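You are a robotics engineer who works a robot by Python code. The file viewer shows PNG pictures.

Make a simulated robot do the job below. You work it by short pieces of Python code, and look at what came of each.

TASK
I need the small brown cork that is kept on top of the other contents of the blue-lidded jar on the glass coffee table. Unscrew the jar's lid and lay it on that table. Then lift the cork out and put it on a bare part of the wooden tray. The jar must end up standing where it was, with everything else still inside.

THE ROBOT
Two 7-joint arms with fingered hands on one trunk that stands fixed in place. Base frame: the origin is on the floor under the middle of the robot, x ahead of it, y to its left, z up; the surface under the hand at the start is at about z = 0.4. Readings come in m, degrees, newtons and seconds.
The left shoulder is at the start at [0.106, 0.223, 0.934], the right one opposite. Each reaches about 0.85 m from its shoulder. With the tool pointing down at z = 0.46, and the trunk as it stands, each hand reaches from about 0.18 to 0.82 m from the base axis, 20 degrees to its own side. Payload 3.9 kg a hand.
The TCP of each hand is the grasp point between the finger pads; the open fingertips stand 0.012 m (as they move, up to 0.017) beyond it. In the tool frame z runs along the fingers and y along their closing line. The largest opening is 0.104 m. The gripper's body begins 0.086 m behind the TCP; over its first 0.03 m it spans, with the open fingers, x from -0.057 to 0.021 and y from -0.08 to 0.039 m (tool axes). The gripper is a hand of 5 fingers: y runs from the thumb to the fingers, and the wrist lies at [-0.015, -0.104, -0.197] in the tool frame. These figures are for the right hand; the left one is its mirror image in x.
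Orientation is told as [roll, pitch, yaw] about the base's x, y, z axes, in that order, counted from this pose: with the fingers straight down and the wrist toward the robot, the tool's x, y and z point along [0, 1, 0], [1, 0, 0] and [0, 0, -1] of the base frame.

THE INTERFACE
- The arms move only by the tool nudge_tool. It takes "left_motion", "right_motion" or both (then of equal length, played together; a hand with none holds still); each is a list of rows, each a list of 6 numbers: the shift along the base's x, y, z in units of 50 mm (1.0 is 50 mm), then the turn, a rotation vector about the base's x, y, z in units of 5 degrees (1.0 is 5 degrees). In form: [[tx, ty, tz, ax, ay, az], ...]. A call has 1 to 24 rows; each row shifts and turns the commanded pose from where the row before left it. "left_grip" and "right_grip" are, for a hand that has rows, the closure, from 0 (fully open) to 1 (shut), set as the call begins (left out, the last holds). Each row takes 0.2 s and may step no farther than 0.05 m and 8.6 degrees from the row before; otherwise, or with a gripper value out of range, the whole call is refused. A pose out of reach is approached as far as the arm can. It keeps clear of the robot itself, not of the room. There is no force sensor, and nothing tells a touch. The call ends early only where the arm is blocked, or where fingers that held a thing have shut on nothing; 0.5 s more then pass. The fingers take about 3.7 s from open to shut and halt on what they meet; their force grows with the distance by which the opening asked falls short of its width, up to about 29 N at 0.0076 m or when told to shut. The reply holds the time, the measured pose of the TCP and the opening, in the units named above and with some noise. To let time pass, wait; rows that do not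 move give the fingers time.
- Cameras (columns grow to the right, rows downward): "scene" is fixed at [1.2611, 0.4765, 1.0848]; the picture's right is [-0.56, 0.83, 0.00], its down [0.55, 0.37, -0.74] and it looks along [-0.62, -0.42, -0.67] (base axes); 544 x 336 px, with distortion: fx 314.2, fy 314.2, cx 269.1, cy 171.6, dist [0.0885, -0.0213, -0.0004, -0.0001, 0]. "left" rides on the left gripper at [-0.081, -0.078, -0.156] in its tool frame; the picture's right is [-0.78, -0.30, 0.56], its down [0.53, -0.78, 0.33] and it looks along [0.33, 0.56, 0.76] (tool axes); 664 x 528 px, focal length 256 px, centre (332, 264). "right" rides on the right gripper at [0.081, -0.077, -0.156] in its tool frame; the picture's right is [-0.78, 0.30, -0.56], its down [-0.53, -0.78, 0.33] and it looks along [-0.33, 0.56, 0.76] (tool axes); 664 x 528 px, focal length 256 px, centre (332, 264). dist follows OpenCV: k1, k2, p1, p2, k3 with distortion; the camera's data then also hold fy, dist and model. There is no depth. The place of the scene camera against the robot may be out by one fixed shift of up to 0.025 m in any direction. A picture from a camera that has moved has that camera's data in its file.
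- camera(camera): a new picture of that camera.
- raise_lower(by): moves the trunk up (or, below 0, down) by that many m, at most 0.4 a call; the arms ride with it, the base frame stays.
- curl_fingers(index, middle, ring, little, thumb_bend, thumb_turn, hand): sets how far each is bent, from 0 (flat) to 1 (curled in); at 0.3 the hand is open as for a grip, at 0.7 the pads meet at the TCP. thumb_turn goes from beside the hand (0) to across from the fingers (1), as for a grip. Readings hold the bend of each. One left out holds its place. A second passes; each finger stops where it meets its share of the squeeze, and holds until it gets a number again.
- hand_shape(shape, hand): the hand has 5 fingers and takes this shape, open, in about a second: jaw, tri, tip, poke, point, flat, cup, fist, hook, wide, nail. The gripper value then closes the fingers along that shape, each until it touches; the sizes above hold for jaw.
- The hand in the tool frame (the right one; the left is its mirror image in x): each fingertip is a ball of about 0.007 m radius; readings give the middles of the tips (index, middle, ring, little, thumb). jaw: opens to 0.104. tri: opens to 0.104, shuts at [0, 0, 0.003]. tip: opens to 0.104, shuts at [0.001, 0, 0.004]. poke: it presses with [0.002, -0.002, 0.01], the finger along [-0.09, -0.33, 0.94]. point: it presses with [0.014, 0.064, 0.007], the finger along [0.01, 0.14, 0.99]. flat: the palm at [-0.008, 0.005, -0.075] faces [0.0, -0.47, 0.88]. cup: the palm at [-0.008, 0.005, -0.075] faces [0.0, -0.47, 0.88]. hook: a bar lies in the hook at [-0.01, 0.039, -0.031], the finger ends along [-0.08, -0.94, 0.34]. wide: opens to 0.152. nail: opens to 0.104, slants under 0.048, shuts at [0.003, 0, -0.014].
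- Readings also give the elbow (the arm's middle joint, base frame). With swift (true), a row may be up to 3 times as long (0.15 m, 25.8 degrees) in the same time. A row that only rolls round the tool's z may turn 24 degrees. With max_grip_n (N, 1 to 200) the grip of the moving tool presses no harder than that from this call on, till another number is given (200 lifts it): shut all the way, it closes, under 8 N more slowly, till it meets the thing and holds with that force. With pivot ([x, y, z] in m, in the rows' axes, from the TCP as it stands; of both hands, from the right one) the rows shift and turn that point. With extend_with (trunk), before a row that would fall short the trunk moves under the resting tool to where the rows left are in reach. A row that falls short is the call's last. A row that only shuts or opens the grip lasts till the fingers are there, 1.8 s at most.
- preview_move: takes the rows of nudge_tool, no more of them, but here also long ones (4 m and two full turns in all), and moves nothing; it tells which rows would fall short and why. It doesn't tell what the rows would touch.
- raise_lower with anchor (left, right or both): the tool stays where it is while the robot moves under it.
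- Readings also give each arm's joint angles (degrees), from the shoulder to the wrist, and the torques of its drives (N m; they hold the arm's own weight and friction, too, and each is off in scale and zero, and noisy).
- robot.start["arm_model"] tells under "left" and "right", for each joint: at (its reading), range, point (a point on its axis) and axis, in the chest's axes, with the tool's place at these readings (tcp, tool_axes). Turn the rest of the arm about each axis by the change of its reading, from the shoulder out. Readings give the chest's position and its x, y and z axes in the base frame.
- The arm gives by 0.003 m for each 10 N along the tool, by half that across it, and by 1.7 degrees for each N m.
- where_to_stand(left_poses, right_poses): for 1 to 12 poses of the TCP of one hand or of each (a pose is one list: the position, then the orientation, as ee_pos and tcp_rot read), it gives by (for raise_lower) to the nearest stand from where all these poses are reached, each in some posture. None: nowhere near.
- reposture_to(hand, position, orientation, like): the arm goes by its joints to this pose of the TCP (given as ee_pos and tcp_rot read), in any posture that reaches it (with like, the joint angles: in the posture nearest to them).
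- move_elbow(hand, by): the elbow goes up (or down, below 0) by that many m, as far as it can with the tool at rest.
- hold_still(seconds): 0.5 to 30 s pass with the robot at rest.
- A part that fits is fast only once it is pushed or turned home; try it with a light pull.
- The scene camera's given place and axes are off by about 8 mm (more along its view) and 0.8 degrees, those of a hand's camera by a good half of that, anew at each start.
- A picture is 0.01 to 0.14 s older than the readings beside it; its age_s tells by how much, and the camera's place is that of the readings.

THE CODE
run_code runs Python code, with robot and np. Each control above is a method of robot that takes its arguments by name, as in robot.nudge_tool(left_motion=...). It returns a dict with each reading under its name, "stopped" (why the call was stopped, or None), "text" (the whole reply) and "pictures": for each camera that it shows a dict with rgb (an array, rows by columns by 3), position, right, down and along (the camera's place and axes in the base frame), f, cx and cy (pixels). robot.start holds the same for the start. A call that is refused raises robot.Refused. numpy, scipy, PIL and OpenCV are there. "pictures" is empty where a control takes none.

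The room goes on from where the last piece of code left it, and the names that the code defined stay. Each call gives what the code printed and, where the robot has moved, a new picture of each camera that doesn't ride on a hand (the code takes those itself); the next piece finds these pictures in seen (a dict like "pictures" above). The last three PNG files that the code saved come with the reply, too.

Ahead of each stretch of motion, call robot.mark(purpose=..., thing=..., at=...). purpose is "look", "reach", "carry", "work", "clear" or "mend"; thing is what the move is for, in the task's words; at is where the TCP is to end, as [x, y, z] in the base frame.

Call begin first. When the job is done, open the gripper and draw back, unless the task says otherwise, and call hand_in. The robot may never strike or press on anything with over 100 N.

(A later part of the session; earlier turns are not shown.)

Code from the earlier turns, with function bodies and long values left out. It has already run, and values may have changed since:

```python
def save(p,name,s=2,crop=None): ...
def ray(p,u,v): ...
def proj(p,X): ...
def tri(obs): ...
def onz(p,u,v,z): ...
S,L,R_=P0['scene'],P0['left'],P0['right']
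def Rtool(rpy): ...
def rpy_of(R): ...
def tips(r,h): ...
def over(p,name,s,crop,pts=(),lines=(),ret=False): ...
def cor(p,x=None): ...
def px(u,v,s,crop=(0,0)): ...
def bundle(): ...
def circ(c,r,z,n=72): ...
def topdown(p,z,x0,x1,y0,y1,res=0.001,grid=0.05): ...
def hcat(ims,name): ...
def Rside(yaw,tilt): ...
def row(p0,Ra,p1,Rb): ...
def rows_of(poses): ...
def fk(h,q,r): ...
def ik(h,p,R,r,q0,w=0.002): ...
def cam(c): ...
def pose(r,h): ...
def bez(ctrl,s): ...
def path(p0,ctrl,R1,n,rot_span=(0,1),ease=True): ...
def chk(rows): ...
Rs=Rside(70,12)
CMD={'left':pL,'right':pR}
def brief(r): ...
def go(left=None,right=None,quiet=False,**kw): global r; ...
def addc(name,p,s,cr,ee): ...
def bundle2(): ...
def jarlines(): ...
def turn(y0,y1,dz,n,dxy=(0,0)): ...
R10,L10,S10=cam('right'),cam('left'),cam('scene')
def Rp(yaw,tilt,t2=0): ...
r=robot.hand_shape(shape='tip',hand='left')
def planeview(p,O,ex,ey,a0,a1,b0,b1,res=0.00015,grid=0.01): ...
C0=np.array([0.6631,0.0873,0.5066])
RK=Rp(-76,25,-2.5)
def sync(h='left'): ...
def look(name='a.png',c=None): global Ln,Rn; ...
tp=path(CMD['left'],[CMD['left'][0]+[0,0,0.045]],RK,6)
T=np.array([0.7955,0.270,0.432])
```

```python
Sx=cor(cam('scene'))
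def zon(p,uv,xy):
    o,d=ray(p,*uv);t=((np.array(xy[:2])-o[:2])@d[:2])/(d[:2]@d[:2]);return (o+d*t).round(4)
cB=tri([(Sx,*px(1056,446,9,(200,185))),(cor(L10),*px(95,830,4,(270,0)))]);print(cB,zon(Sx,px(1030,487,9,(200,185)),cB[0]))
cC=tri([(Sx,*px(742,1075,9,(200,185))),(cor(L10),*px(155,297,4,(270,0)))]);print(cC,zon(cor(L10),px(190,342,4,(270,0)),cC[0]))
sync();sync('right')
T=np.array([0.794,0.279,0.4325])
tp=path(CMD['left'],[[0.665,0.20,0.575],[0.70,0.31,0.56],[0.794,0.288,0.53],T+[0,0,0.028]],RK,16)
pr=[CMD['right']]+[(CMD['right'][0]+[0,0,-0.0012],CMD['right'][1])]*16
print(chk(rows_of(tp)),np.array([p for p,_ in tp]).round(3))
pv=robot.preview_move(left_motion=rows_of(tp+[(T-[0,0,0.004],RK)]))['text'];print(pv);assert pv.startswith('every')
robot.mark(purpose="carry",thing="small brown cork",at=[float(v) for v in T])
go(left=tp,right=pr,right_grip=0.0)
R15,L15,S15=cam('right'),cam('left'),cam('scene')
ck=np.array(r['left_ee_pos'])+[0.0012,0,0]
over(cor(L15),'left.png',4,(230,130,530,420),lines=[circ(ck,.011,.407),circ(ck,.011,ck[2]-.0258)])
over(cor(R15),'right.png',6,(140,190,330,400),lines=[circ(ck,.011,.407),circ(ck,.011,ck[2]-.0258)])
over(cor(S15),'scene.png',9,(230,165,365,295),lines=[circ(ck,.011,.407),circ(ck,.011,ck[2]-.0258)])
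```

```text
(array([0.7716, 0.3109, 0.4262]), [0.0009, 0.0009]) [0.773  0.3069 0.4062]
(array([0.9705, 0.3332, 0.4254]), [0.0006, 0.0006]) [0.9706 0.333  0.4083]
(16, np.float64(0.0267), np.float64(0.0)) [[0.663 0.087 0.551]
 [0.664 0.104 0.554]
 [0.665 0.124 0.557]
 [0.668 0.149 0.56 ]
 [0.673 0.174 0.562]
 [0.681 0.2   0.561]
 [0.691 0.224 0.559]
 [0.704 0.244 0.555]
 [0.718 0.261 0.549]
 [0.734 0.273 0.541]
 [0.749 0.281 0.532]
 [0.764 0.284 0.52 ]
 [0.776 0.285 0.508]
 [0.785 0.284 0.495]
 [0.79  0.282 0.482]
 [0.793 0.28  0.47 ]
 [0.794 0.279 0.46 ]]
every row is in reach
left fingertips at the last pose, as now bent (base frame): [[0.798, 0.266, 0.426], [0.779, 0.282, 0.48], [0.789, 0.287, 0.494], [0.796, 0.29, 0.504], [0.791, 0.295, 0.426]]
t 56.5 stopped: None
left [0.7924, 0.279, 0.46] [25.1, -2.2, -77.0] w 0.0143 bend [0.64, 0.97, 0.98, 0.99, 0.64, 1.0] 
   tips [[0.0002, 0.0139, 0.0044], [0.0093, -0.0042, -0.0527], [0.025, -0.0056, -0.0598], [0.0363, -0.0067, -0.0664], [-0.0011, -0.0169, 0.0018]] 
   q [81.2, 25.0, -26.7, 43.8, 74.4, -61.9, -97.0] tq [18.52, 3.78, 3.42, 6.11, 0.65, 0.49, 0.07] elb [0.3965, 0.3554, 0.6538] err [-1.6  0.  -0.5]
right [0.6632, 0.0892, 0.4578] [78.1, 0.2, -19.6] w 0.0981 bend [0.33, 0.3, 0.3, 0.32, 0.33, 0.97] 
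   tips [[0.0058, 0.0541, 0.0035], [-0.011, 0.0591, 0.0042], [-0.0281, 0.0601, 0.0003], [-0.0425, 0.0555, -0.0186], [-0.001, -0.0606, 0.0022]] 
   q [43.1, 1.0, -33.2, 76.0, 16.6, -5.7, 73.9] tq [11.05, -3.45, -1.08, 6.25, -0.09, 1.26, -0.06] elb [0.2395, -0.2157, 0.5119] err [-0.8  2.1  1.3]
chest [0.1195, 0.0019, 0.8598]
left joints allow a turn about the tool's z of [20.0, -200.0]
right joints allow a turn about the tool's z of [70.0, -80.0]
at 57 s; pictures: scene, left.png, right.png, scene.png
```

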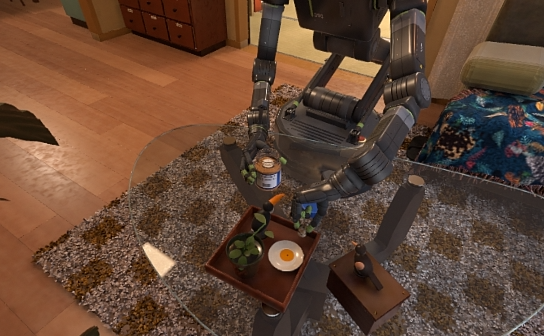

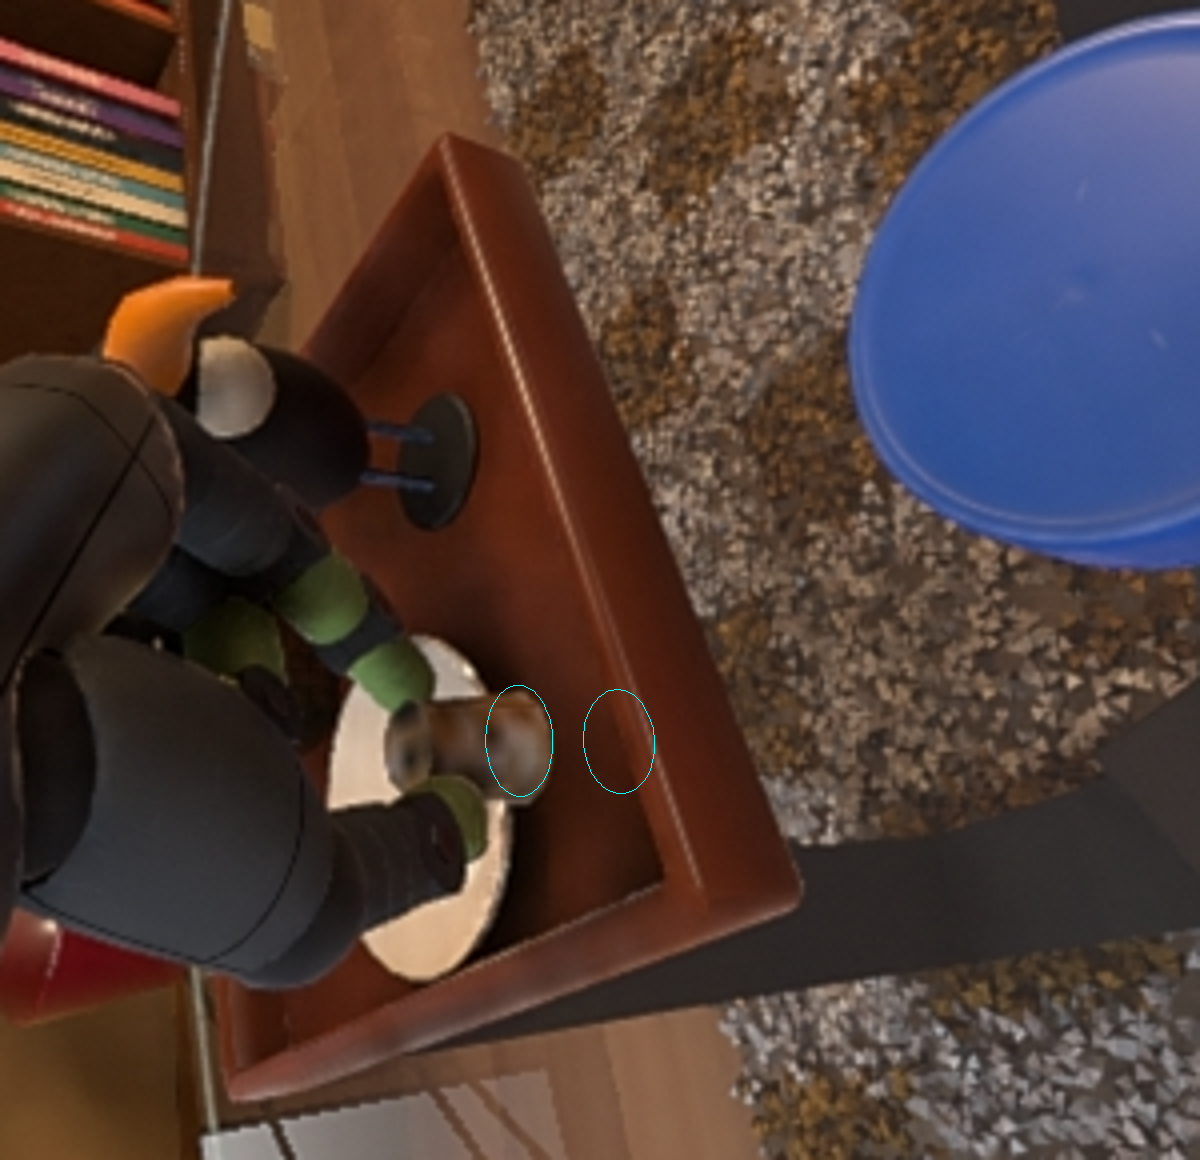

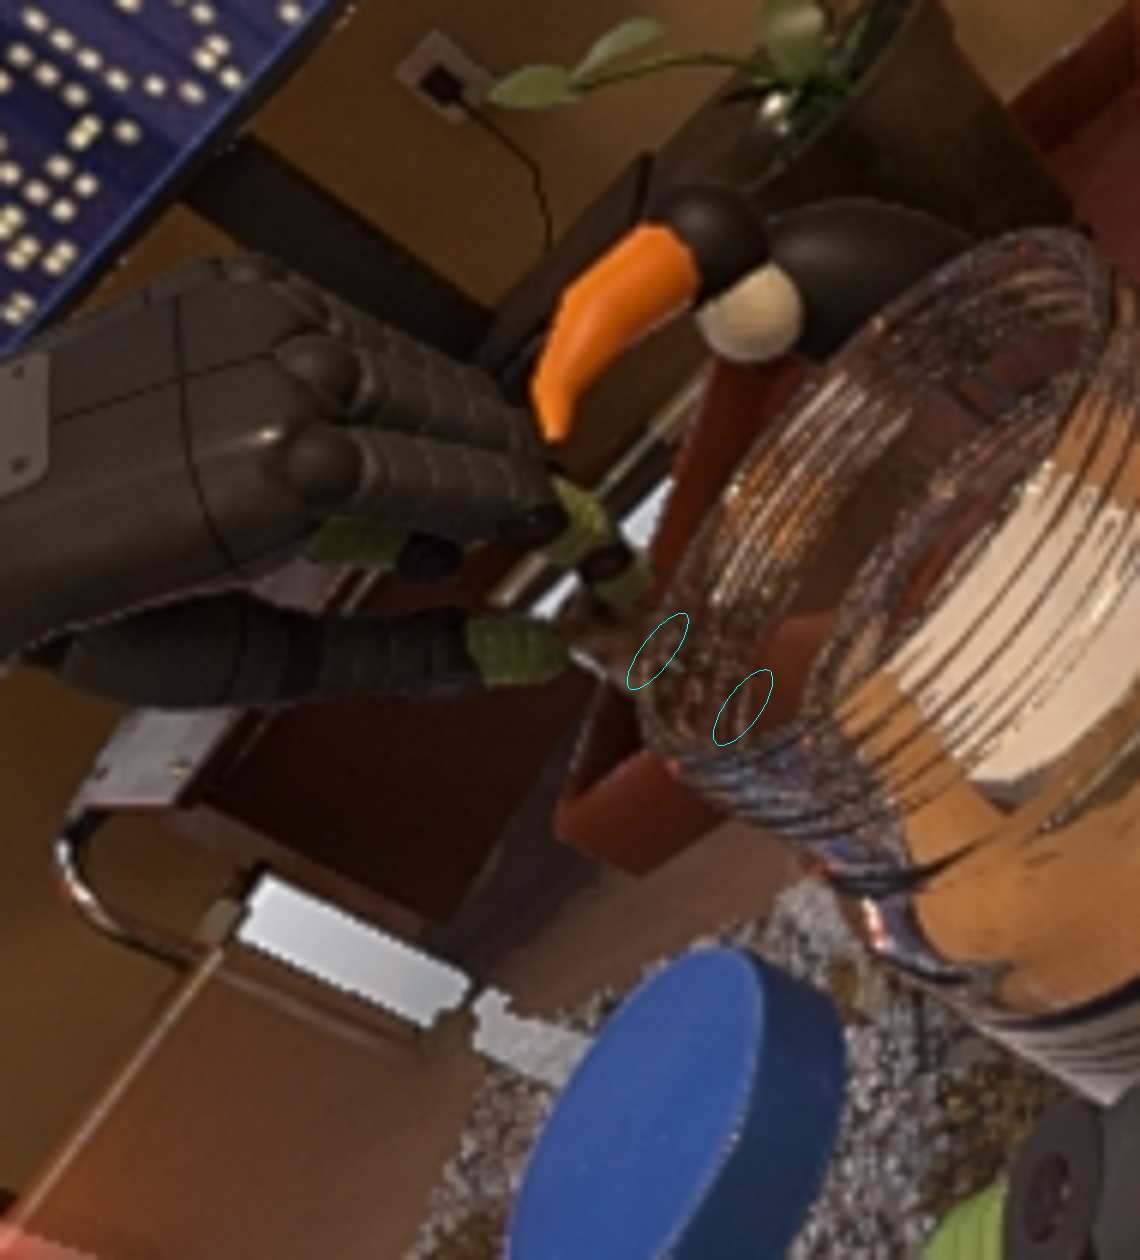

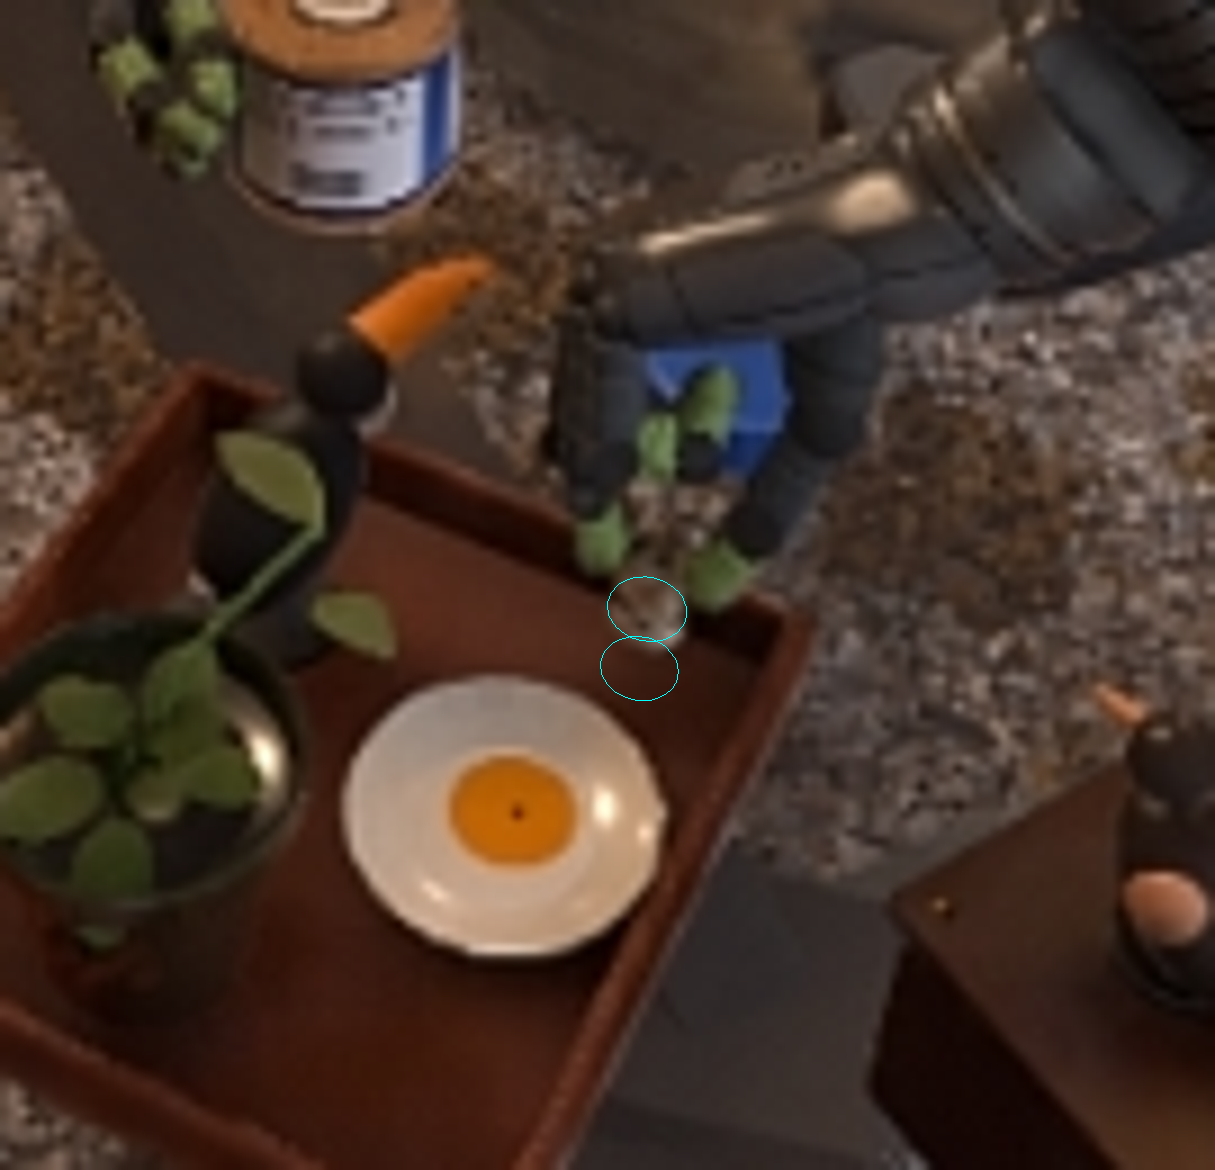

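```python
sync()
T=np.array([0.7932,0.2785,0.4323])
robot.mark(purpose="carry",thing="small brown cork",at=[float(v) for v in T])
go(left=path(CMD['left'],[T+[0,0,0.004],T],RK,5,ease=False))
R16,L16,S16=cam('right'),cam('left'),cam('scene')
ck=np.array(r['left_ee_pos'])+[0.0012,0.0012,0]
hcat([over(cor(L15),'',6,(290,240,430,380),ret=True),over(cor(L16),'',6,(290,240,430,380),lines=[circ(ck,.011,.407)],ret=True)],'left.png')
over(cor(S16),'scene.png',9,(230,165,365,295),lines=[circ(ck,.011,.407)])
```

```text
t 58.6 stopped: None
left [0.7928, 0.2803, 0.4332] [25.1, -2.2, -77.0] w 0.0143 bend [0.64, 0.97, 0.98, 0.99, 0.64, 1.0] 
   tips [[0.0002, 0.0139, 0.0044], [0.0093, -0.0042, -0.0527], [0.025, -0.0056, -0.0598], [0.0363, -0.0067, -0.0664], [-0.0011, -0.0169, 0.0018]] 
   q [81.4, 22.8, -26.0, 37.6, 75.1, -59.7, -102.3] tq [19.65, 2.67, 2.99, 5.53, 0.69, 0.44, 0.06] elb [0.4012, 0.3425, 0.6554] err [-0.4  1.8  0.9]
right [0.6633, 0.0891, 0.4577] [78.1, 0.2, -19.6] w 0.0981 bend [0.33, 0.3, 0.3, 0.32, 0.33, 0.97] 
   tips [[0.0058, 0.0541, 0.0035], [-0.011, 0.0591, 0.0042], [-0.0281, 0.0601, 0.0003], [-0.0425, 0.0555, -0.0186], [-0.001, -0.0606, 0.0022]] 
   q [43.1, 1.0, -33.2, 75.9, 16.6, -5.7, 73.9] tq [10.69, -3.74, -0.96, 6.36, -0.11, 1.24, -0.09] elb [0.2395, -0.2157, 0.5119] err [-0.7  2.   1.2]
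chest [0.1196, 0.0018, 0.8598]
left joints allow a turn about the tool's z of [10.0, -190.0]
at 59 s; pictures: scene, left.png, scene.png
```

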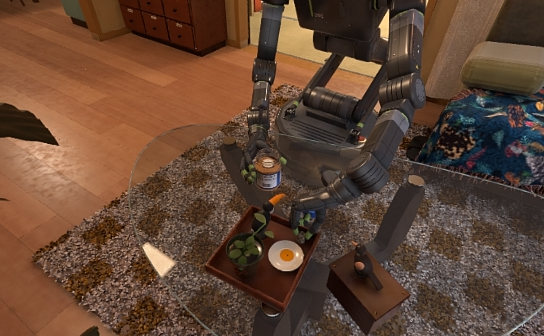

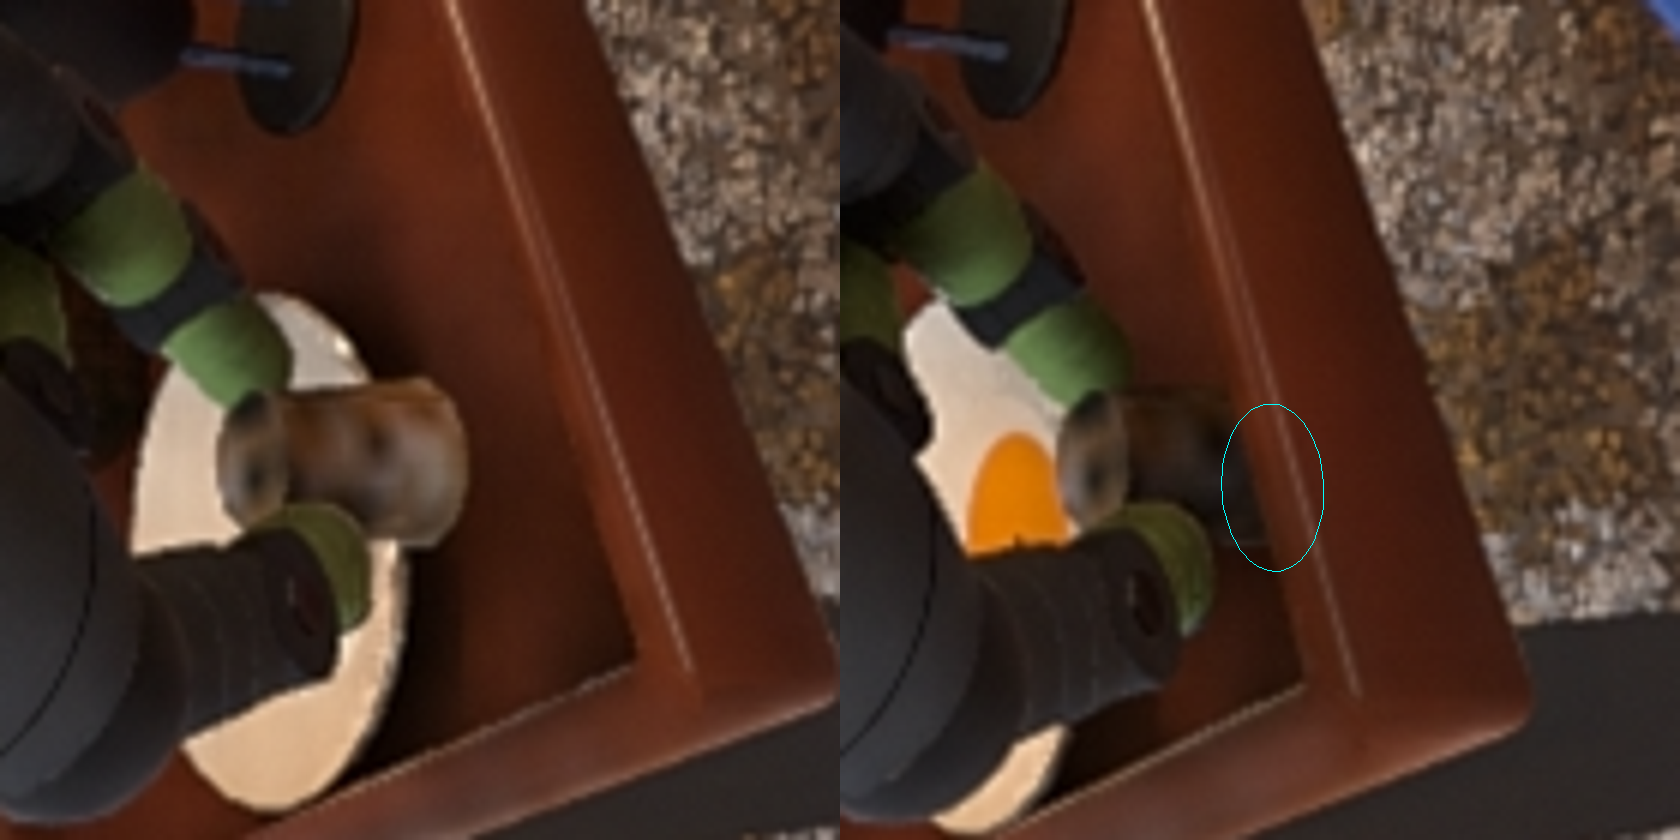

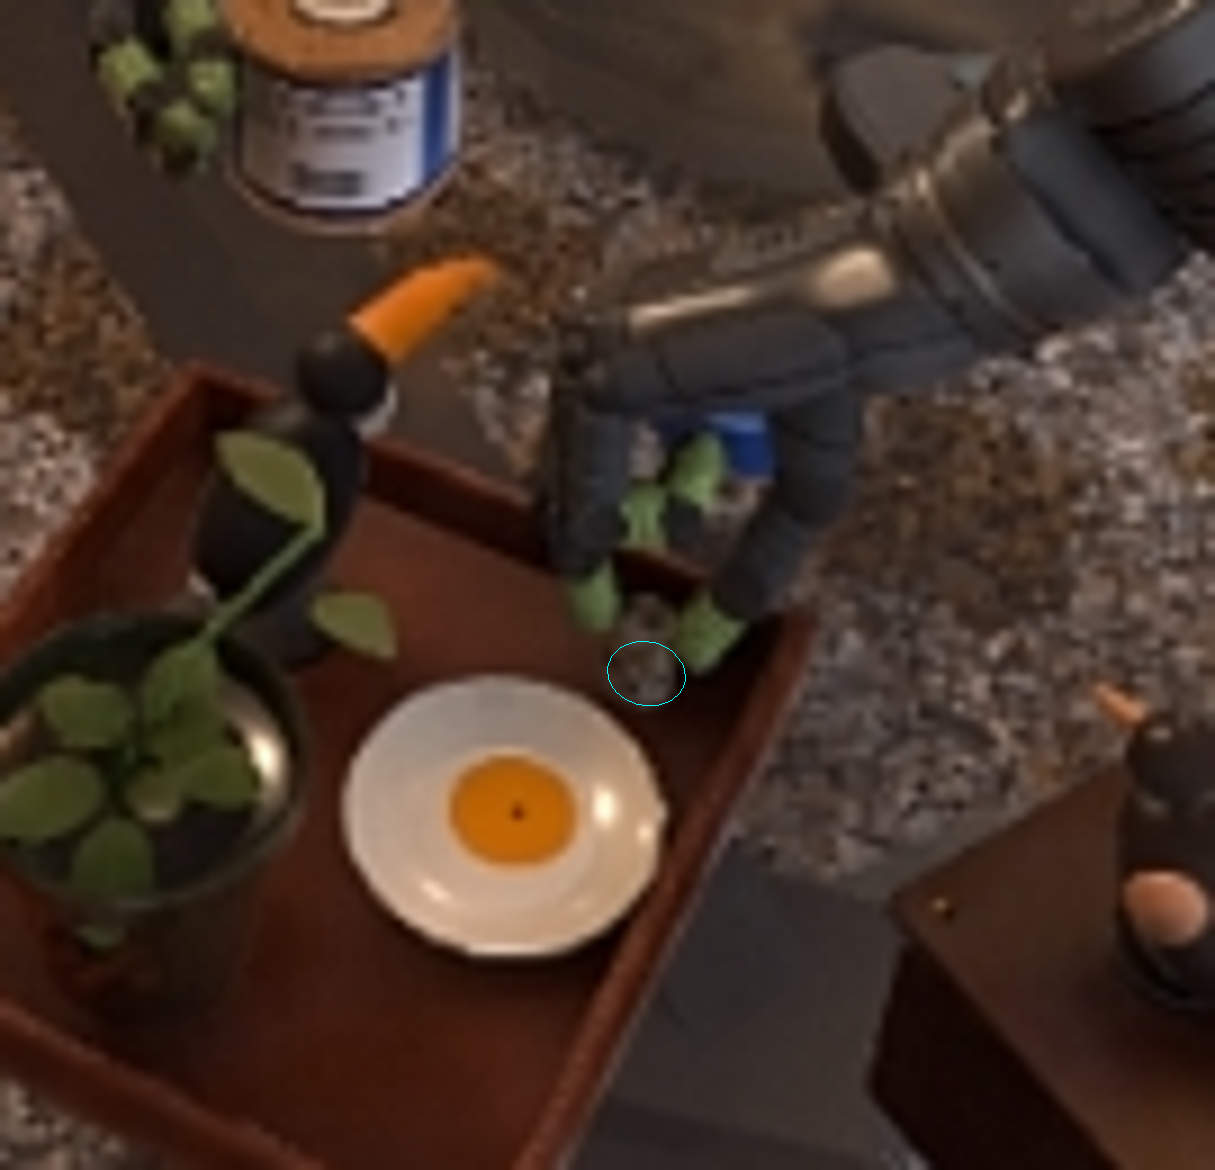

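```python
sync()
go(left=path(CMD['left'],[CMD['left'][0]+[0,-0.001,-0.0013]],RK,1))
robot.mark(purpose="clear",thing="small brown cork",at=[float(v) for v in CMD['left'][0]])
go(left=[CMD['left']]*2,left_grip=0.745)
L17,S17=cam('left'),cam('scene')
hcat([over(cor(L16),'',6,(290,240,430,380),ret=True),over(cor(L17),'',6,(290,240,430,380),ret=True)],'left.png')
over(cor(S17),'scene.png',9,(230,165,365,295))
```

```text
t 59.2 stopped: None
left [0.7938, 0.2783, 0.4325] [25.2, -2.2, -77.0] w 0.0143 bend [0.64, 0.97, 0.98, 0.99, 0.64, 1.0] 
   tips [[0.0002, 0.0139, 0.0044], [0.0093, -0.0042, -0.0527], [0.025, -0.0056, -0.0598], [0.0363, -0.0067, -0.0664], [-0.0001, -0.016, 0.003]] 
   q [81.4, 22.7, -26.0, 37.3, 75.1, -59.5, -102.4] tq [18.52, 2.36, 2.78, 5.48, 0.62, 0.32, 0.01] elb [0.3978, 0.3387, 0.6541] err [ 1.  -1.   0.6]
right [0.6631, 0.0891, 0.4579] [78.1, 0.2, -19.6] w 0.0981 bend [0.33, 0.3, 0.3, 0.32, 0.33, 0.97] 
   tips [[0.0058, 0.0541, 0.0035], [-0.011, 0.0591, 0.0042], [-0.0281, 0.0601, 0.0003], [-0.0425, 0.0555, -0.0186], [-0.001, -0.0606, 0.0022]] 
   q [43.1, 1.0, -33.2, 75.9, 16.6, -5.7, 73.9] tq [10.93, -3.61, -0.98, 6.24, -0.08, 1.29, -0.05] elb [0.2397, -0.2163, 0.5141] err [-0.9  2.   1.4]
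chest [0.1193, 0.0017, 0.8599]
left joints allow a turn about the tool's z of [10.0, -190.0]
t 60.6 stopped: None
left [0.7935, 0.2782, 0.4312] [25.1, -2.2, -77.0] w 0.0254 bend [0.58, 0.94, 0.95, 0.97, 0.6, 1.0] 
   tips [[0.0005, 0.0211, 0.0035], [0.0077, -0.0044, -0.0481], [0.0242, -0.0064, -0.0554], [0.037, -0.0078, -0.0622], [-0.0005, -0.0217, 0.0036]] 
   q [81.4, 22.6, -26.0, 37.3, 75.1, -59.5, -102.4] tq [19.15, 3.34, 2.82, 6.09, 0.76, 0.34, 0.0] elb [0.3966, 0.3425, 0.6524] err [ 0.7 -1.1 -0.7]
right [0.6632, 0.0891, 0.4578] [78.1, 0.2, -19.6] w 0.0981 bend [0.33, 0.3, 0.3, 0.32, 0.33, 0.97] 
   tips [[0.0058, 0.0541, 0.0035], [-0.011, 0.0591, 0.0042], [-0.0281, 0.0601, 0.0003], [-0.0425, 0.0555, -0.0186], [-0.001, -0.0606, 0.0022]] 
   q [43.1, 1.0, -33.2, 75.9, 16.6, -5.7, 73.9] tq [10.51, -3.76, -1.0, 6.48, -0.12, 1.23, -0.06] elb [0.2421, -0.2186, 0.5151] err [-0.8  2.   1.3]
chest [0.1196, 0.0018, 0.8598]
left joints allow a turn about the tool's z of [10.0, -190.0]
at 61 s; pictures: scene, left.png, scene.png
```

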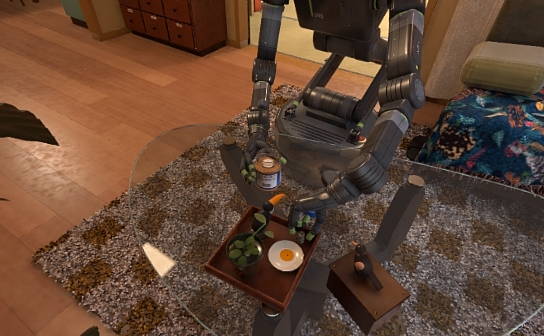

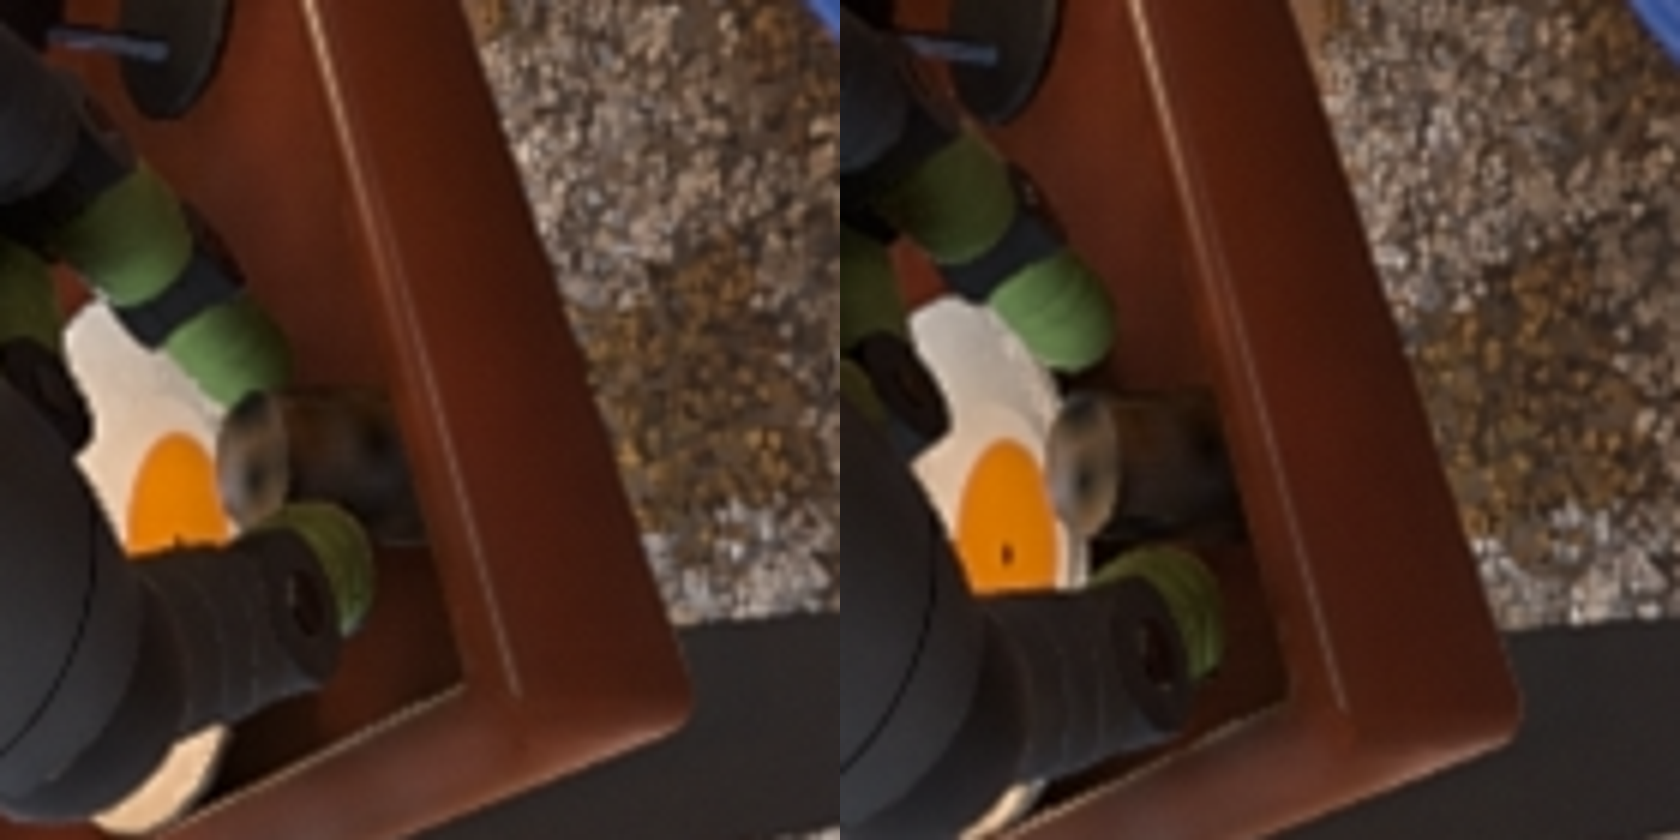

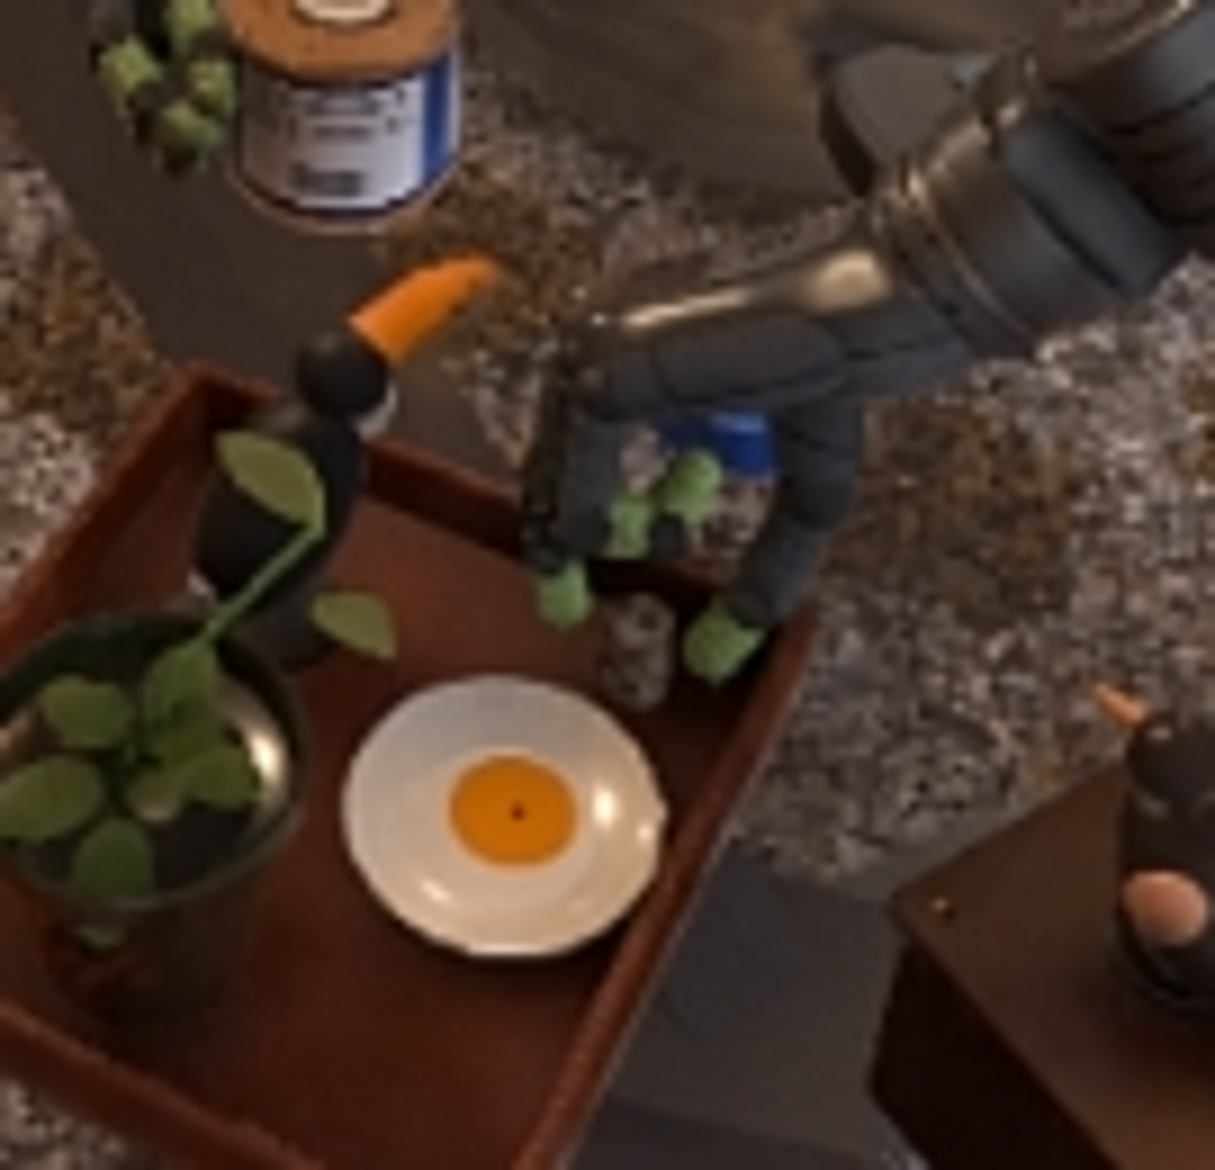

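```python
sync();sync('right')
a,b=CMD['left'],CMD['right']
l1=path(a,[a[0]+[-0.003,0,0.03],a[0]+[-0.01,0.0,0.06],a[0]+[-0.04,0.03,0.09]],RK,7)
r1=path(b,[b[0]-0.085*Rs[:,2]],Rs,7)
l2=path(l1[-1],[[0.65,0.35,0.62]],Rp(-50,15),10)
r2_=path(r1[-1],[r1[-1][0]-0.05*Rs[:,2],[0.59,-0.09,0.57]],Rside(62,28),10)
print(chk(rows_of(l1)),chk(rows_of(r1)),chk(rows_of(l2)),chk(rows_of(r2_)))
pv=robot.preview_move(left_motion=rows_of(l1)+rows_of(l2),right_motion=rows_of(r1)+rows_of(r2_))['text'];print(pv);assert pv.startswith('every')
robot.mark(purpose="clear",thing="small brown cork and jar",at=[0.65,0.35,0.62])
go(l1,r1,quiet=True);assert not r['stopped']
go(l2,r2_,left_grip=0.0,max_grip_n=200)
L18,R18,S18=cam('left'),cam('right'),cam('scene')
hcat([over(cor(p),'',4,(190,120,420,336),ret=True) for p in (S,S18)],'scene.png')
over(cor(L18),'left.png',2,None)
over(cor(R18),'right.png',2,None,lines=[circ([0.662,0.0868],.038,.403)])
```

```text
(7, np.float64(0.0188), np.float64(0.0)) (7, np.float64(0.0151), np.float64(0.0)) (10, np.float64(0.0185), np.float64(3.56)) (10, np.float64(0.0198), np.float64(2.22))
every row is in reach
left fingertips at the last pose, as now bent (base frame): [[0.665, 0.334, 0.617], [0.645, 0.349, 0.669], [0.653, 0.36, 0.681], [0.661, 0.368, 0.69], [0.637, 0.367, 0.618]]
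right fingertips at the last pose, as now bent (base frame): [[0.641, -0.111, 0.572], [0.641, -0.12, 0.557], [0.637, -0.13, 0.543], [0.623, -0.149, 0.539], [0.538, -0.062, 0.568]]
t 65.1 stopped: None
left [0.6505, 0.3483, 0.6211] [15.1, 0.0, -50.1] w 0.0976 bend [0.3, 0.93, 0.95, 0.96, 0.35, 0.98] 
   tips [[-0.0008, 0.0583, 0.0013], [0.0081, -0.0045, -0.0474], [0.0238, -0.0068, -0.0546], [0.037, -0.0078, -0.0622], [-0.0003, -0.0596, 0.0009]] 
   q [67.3, 52.2, -17.1, 98.5, 68.8, -78.3, -34.8] tq [13.71, 7.01, 6.02, 3.23, 0.2, 0.75, 0.03] elb [0.2891, 0.4754, 0.6794] err [ 0.5 -1.7  1.1]
right [0.5892, -0.0906, 0.5676] [62.2, 0.3, -27.7] w 0.0981 bend [0.33, 0.3, 0.3, 0.32, 0.33, 0.97] 
   tips [[0.0058, 0.0541, 0.0035], [-0.011, 0.0591, 0.0042], [-0.0281, 0.0601, 0.0003], [-0.0425, 0.0555, -0.0186], [-0.001, -0.0606, 0.0022]] 
   q [29.4, 21.7, -18.2, 125.6, 12.5, -48.4, 82.4] tq [7.5, 1.67, 0.38, 5.4, -0.19, 1.11, -0.07] elb [0.165, -0.3387, 0.5227] err [-0.8 -0.6 -2.4]
chest [0.1185, 0.0004, 0.8601]
left joints allow a turn about the tool's z of [150.0, -260.0]
right joints allow a turn about the tool's z of [110.0, -330.0]
at 67 s; pictures: scene, scene.png, left.png, right.png
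```

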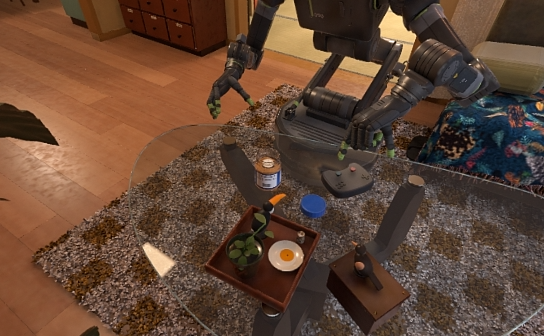

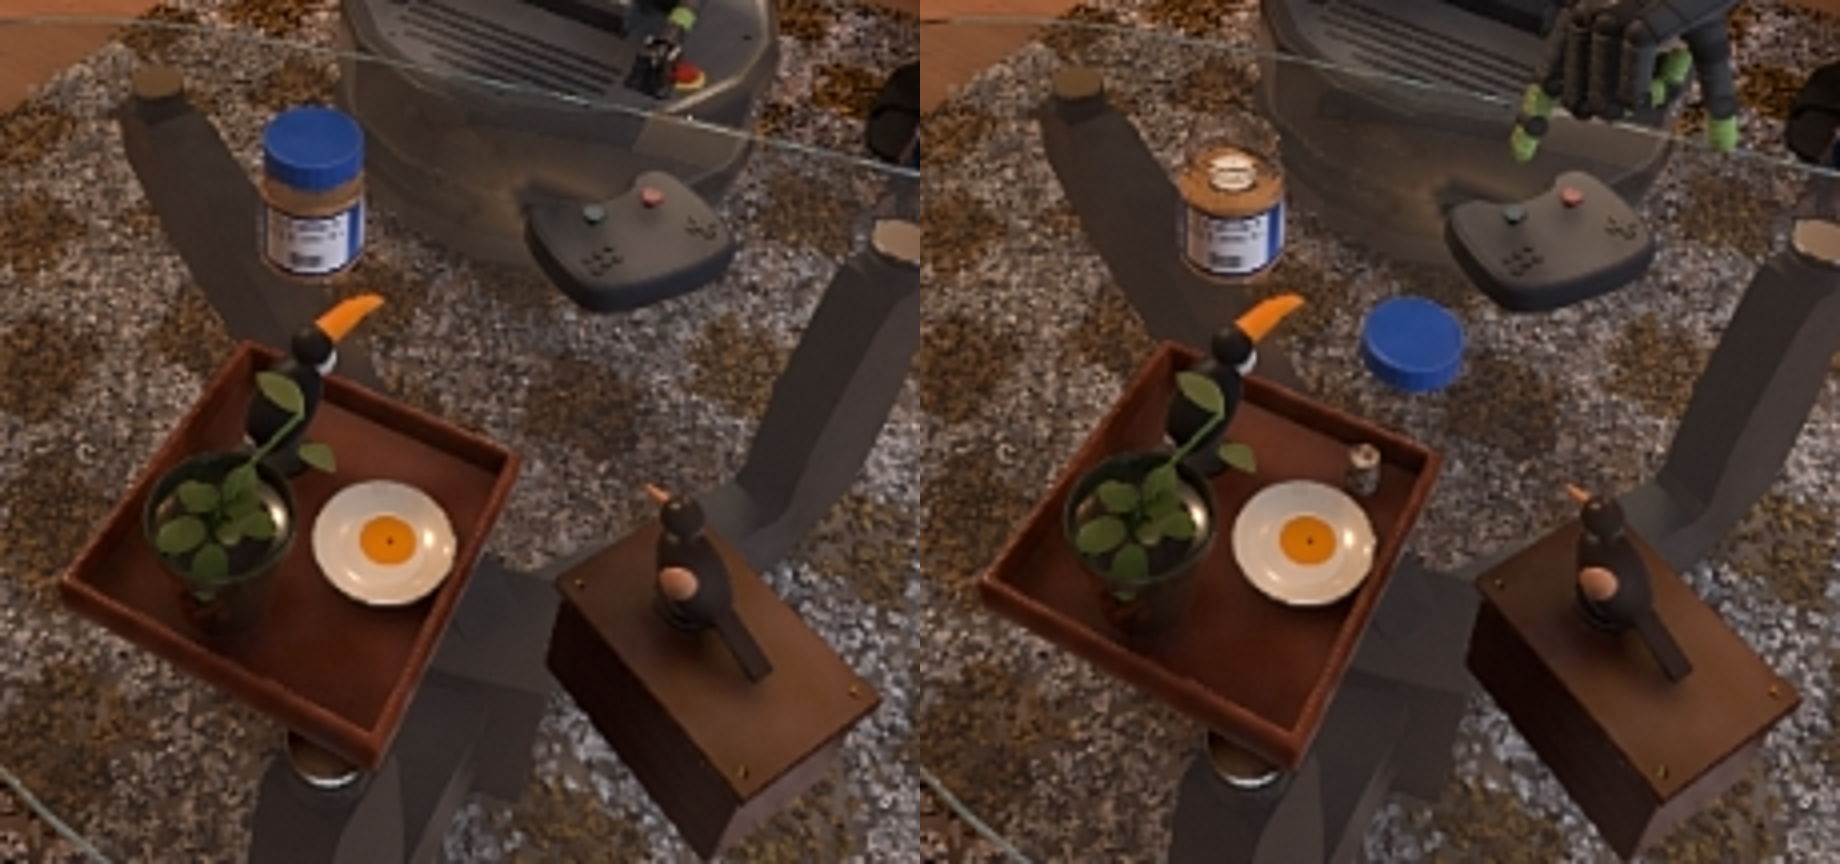

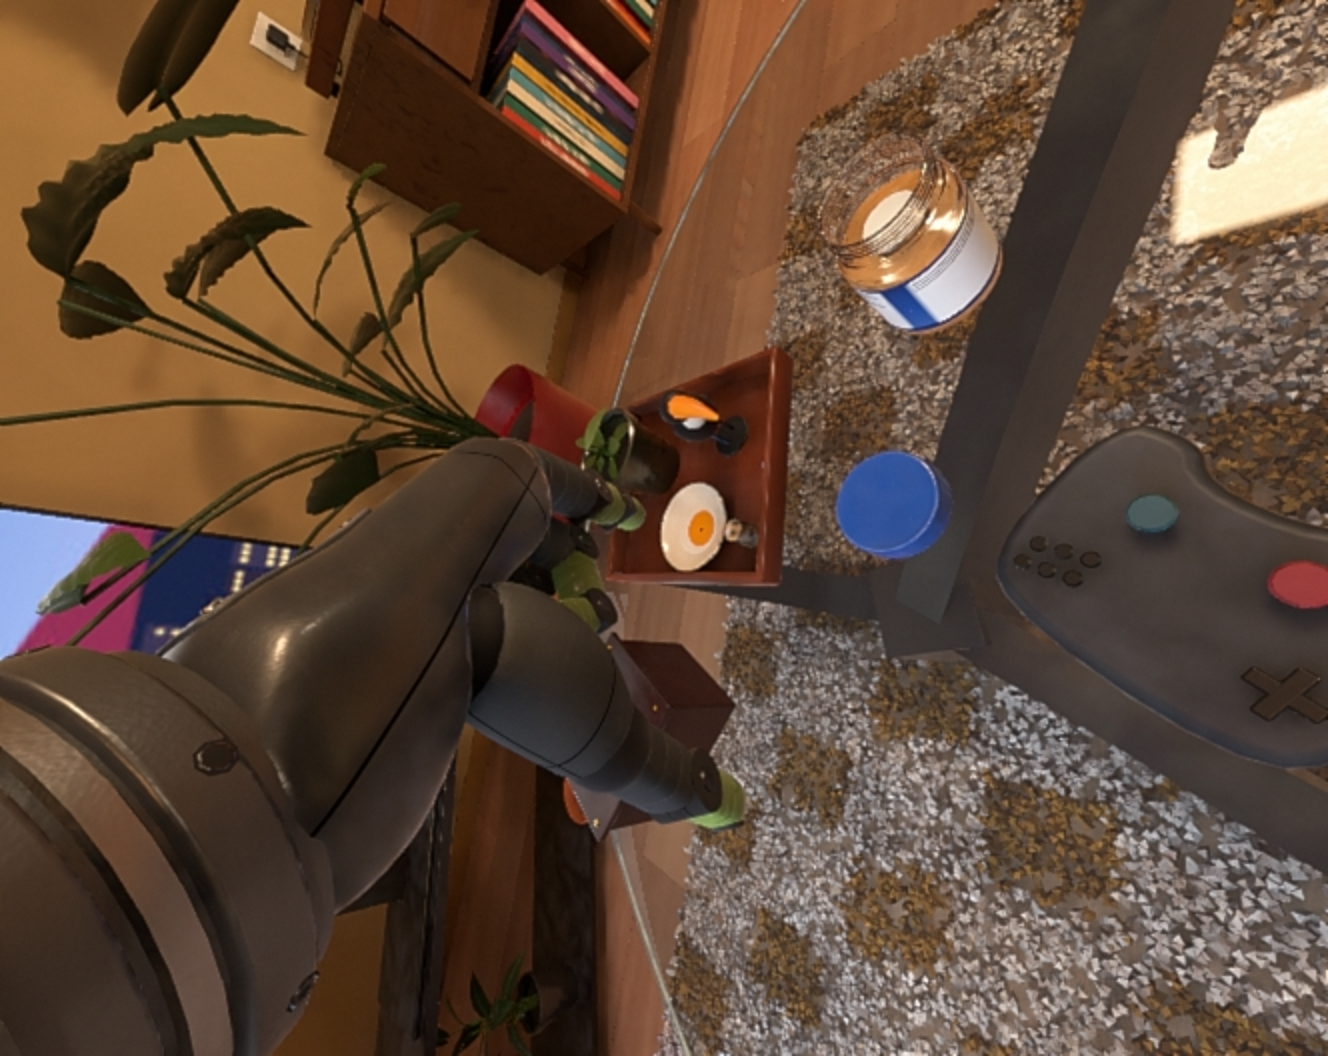

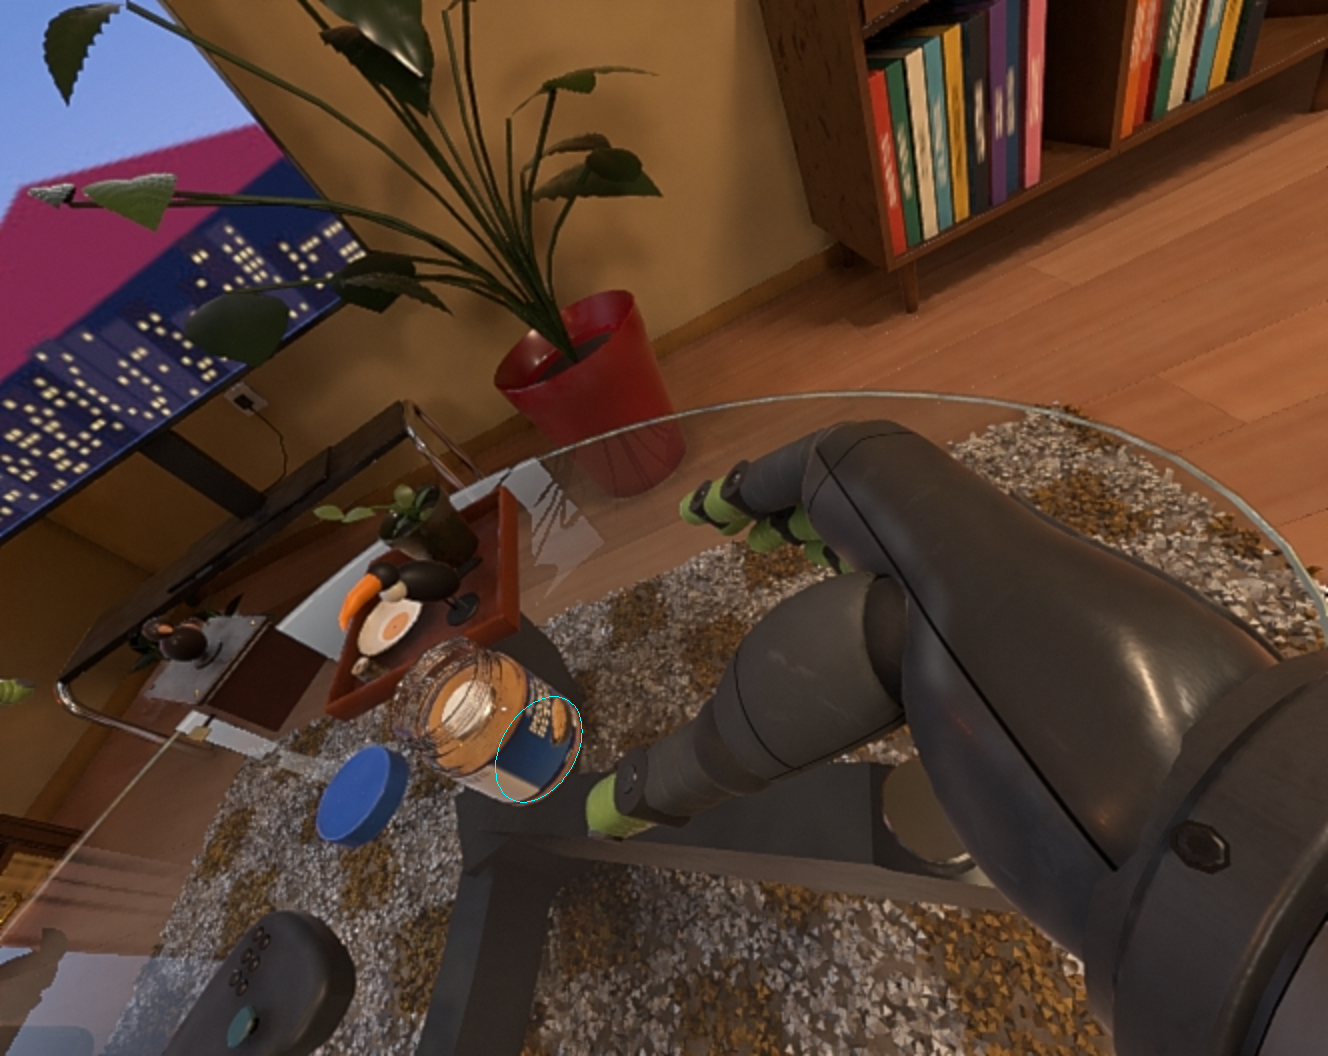

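Request:
hand_in()

```text
Handed in.
```

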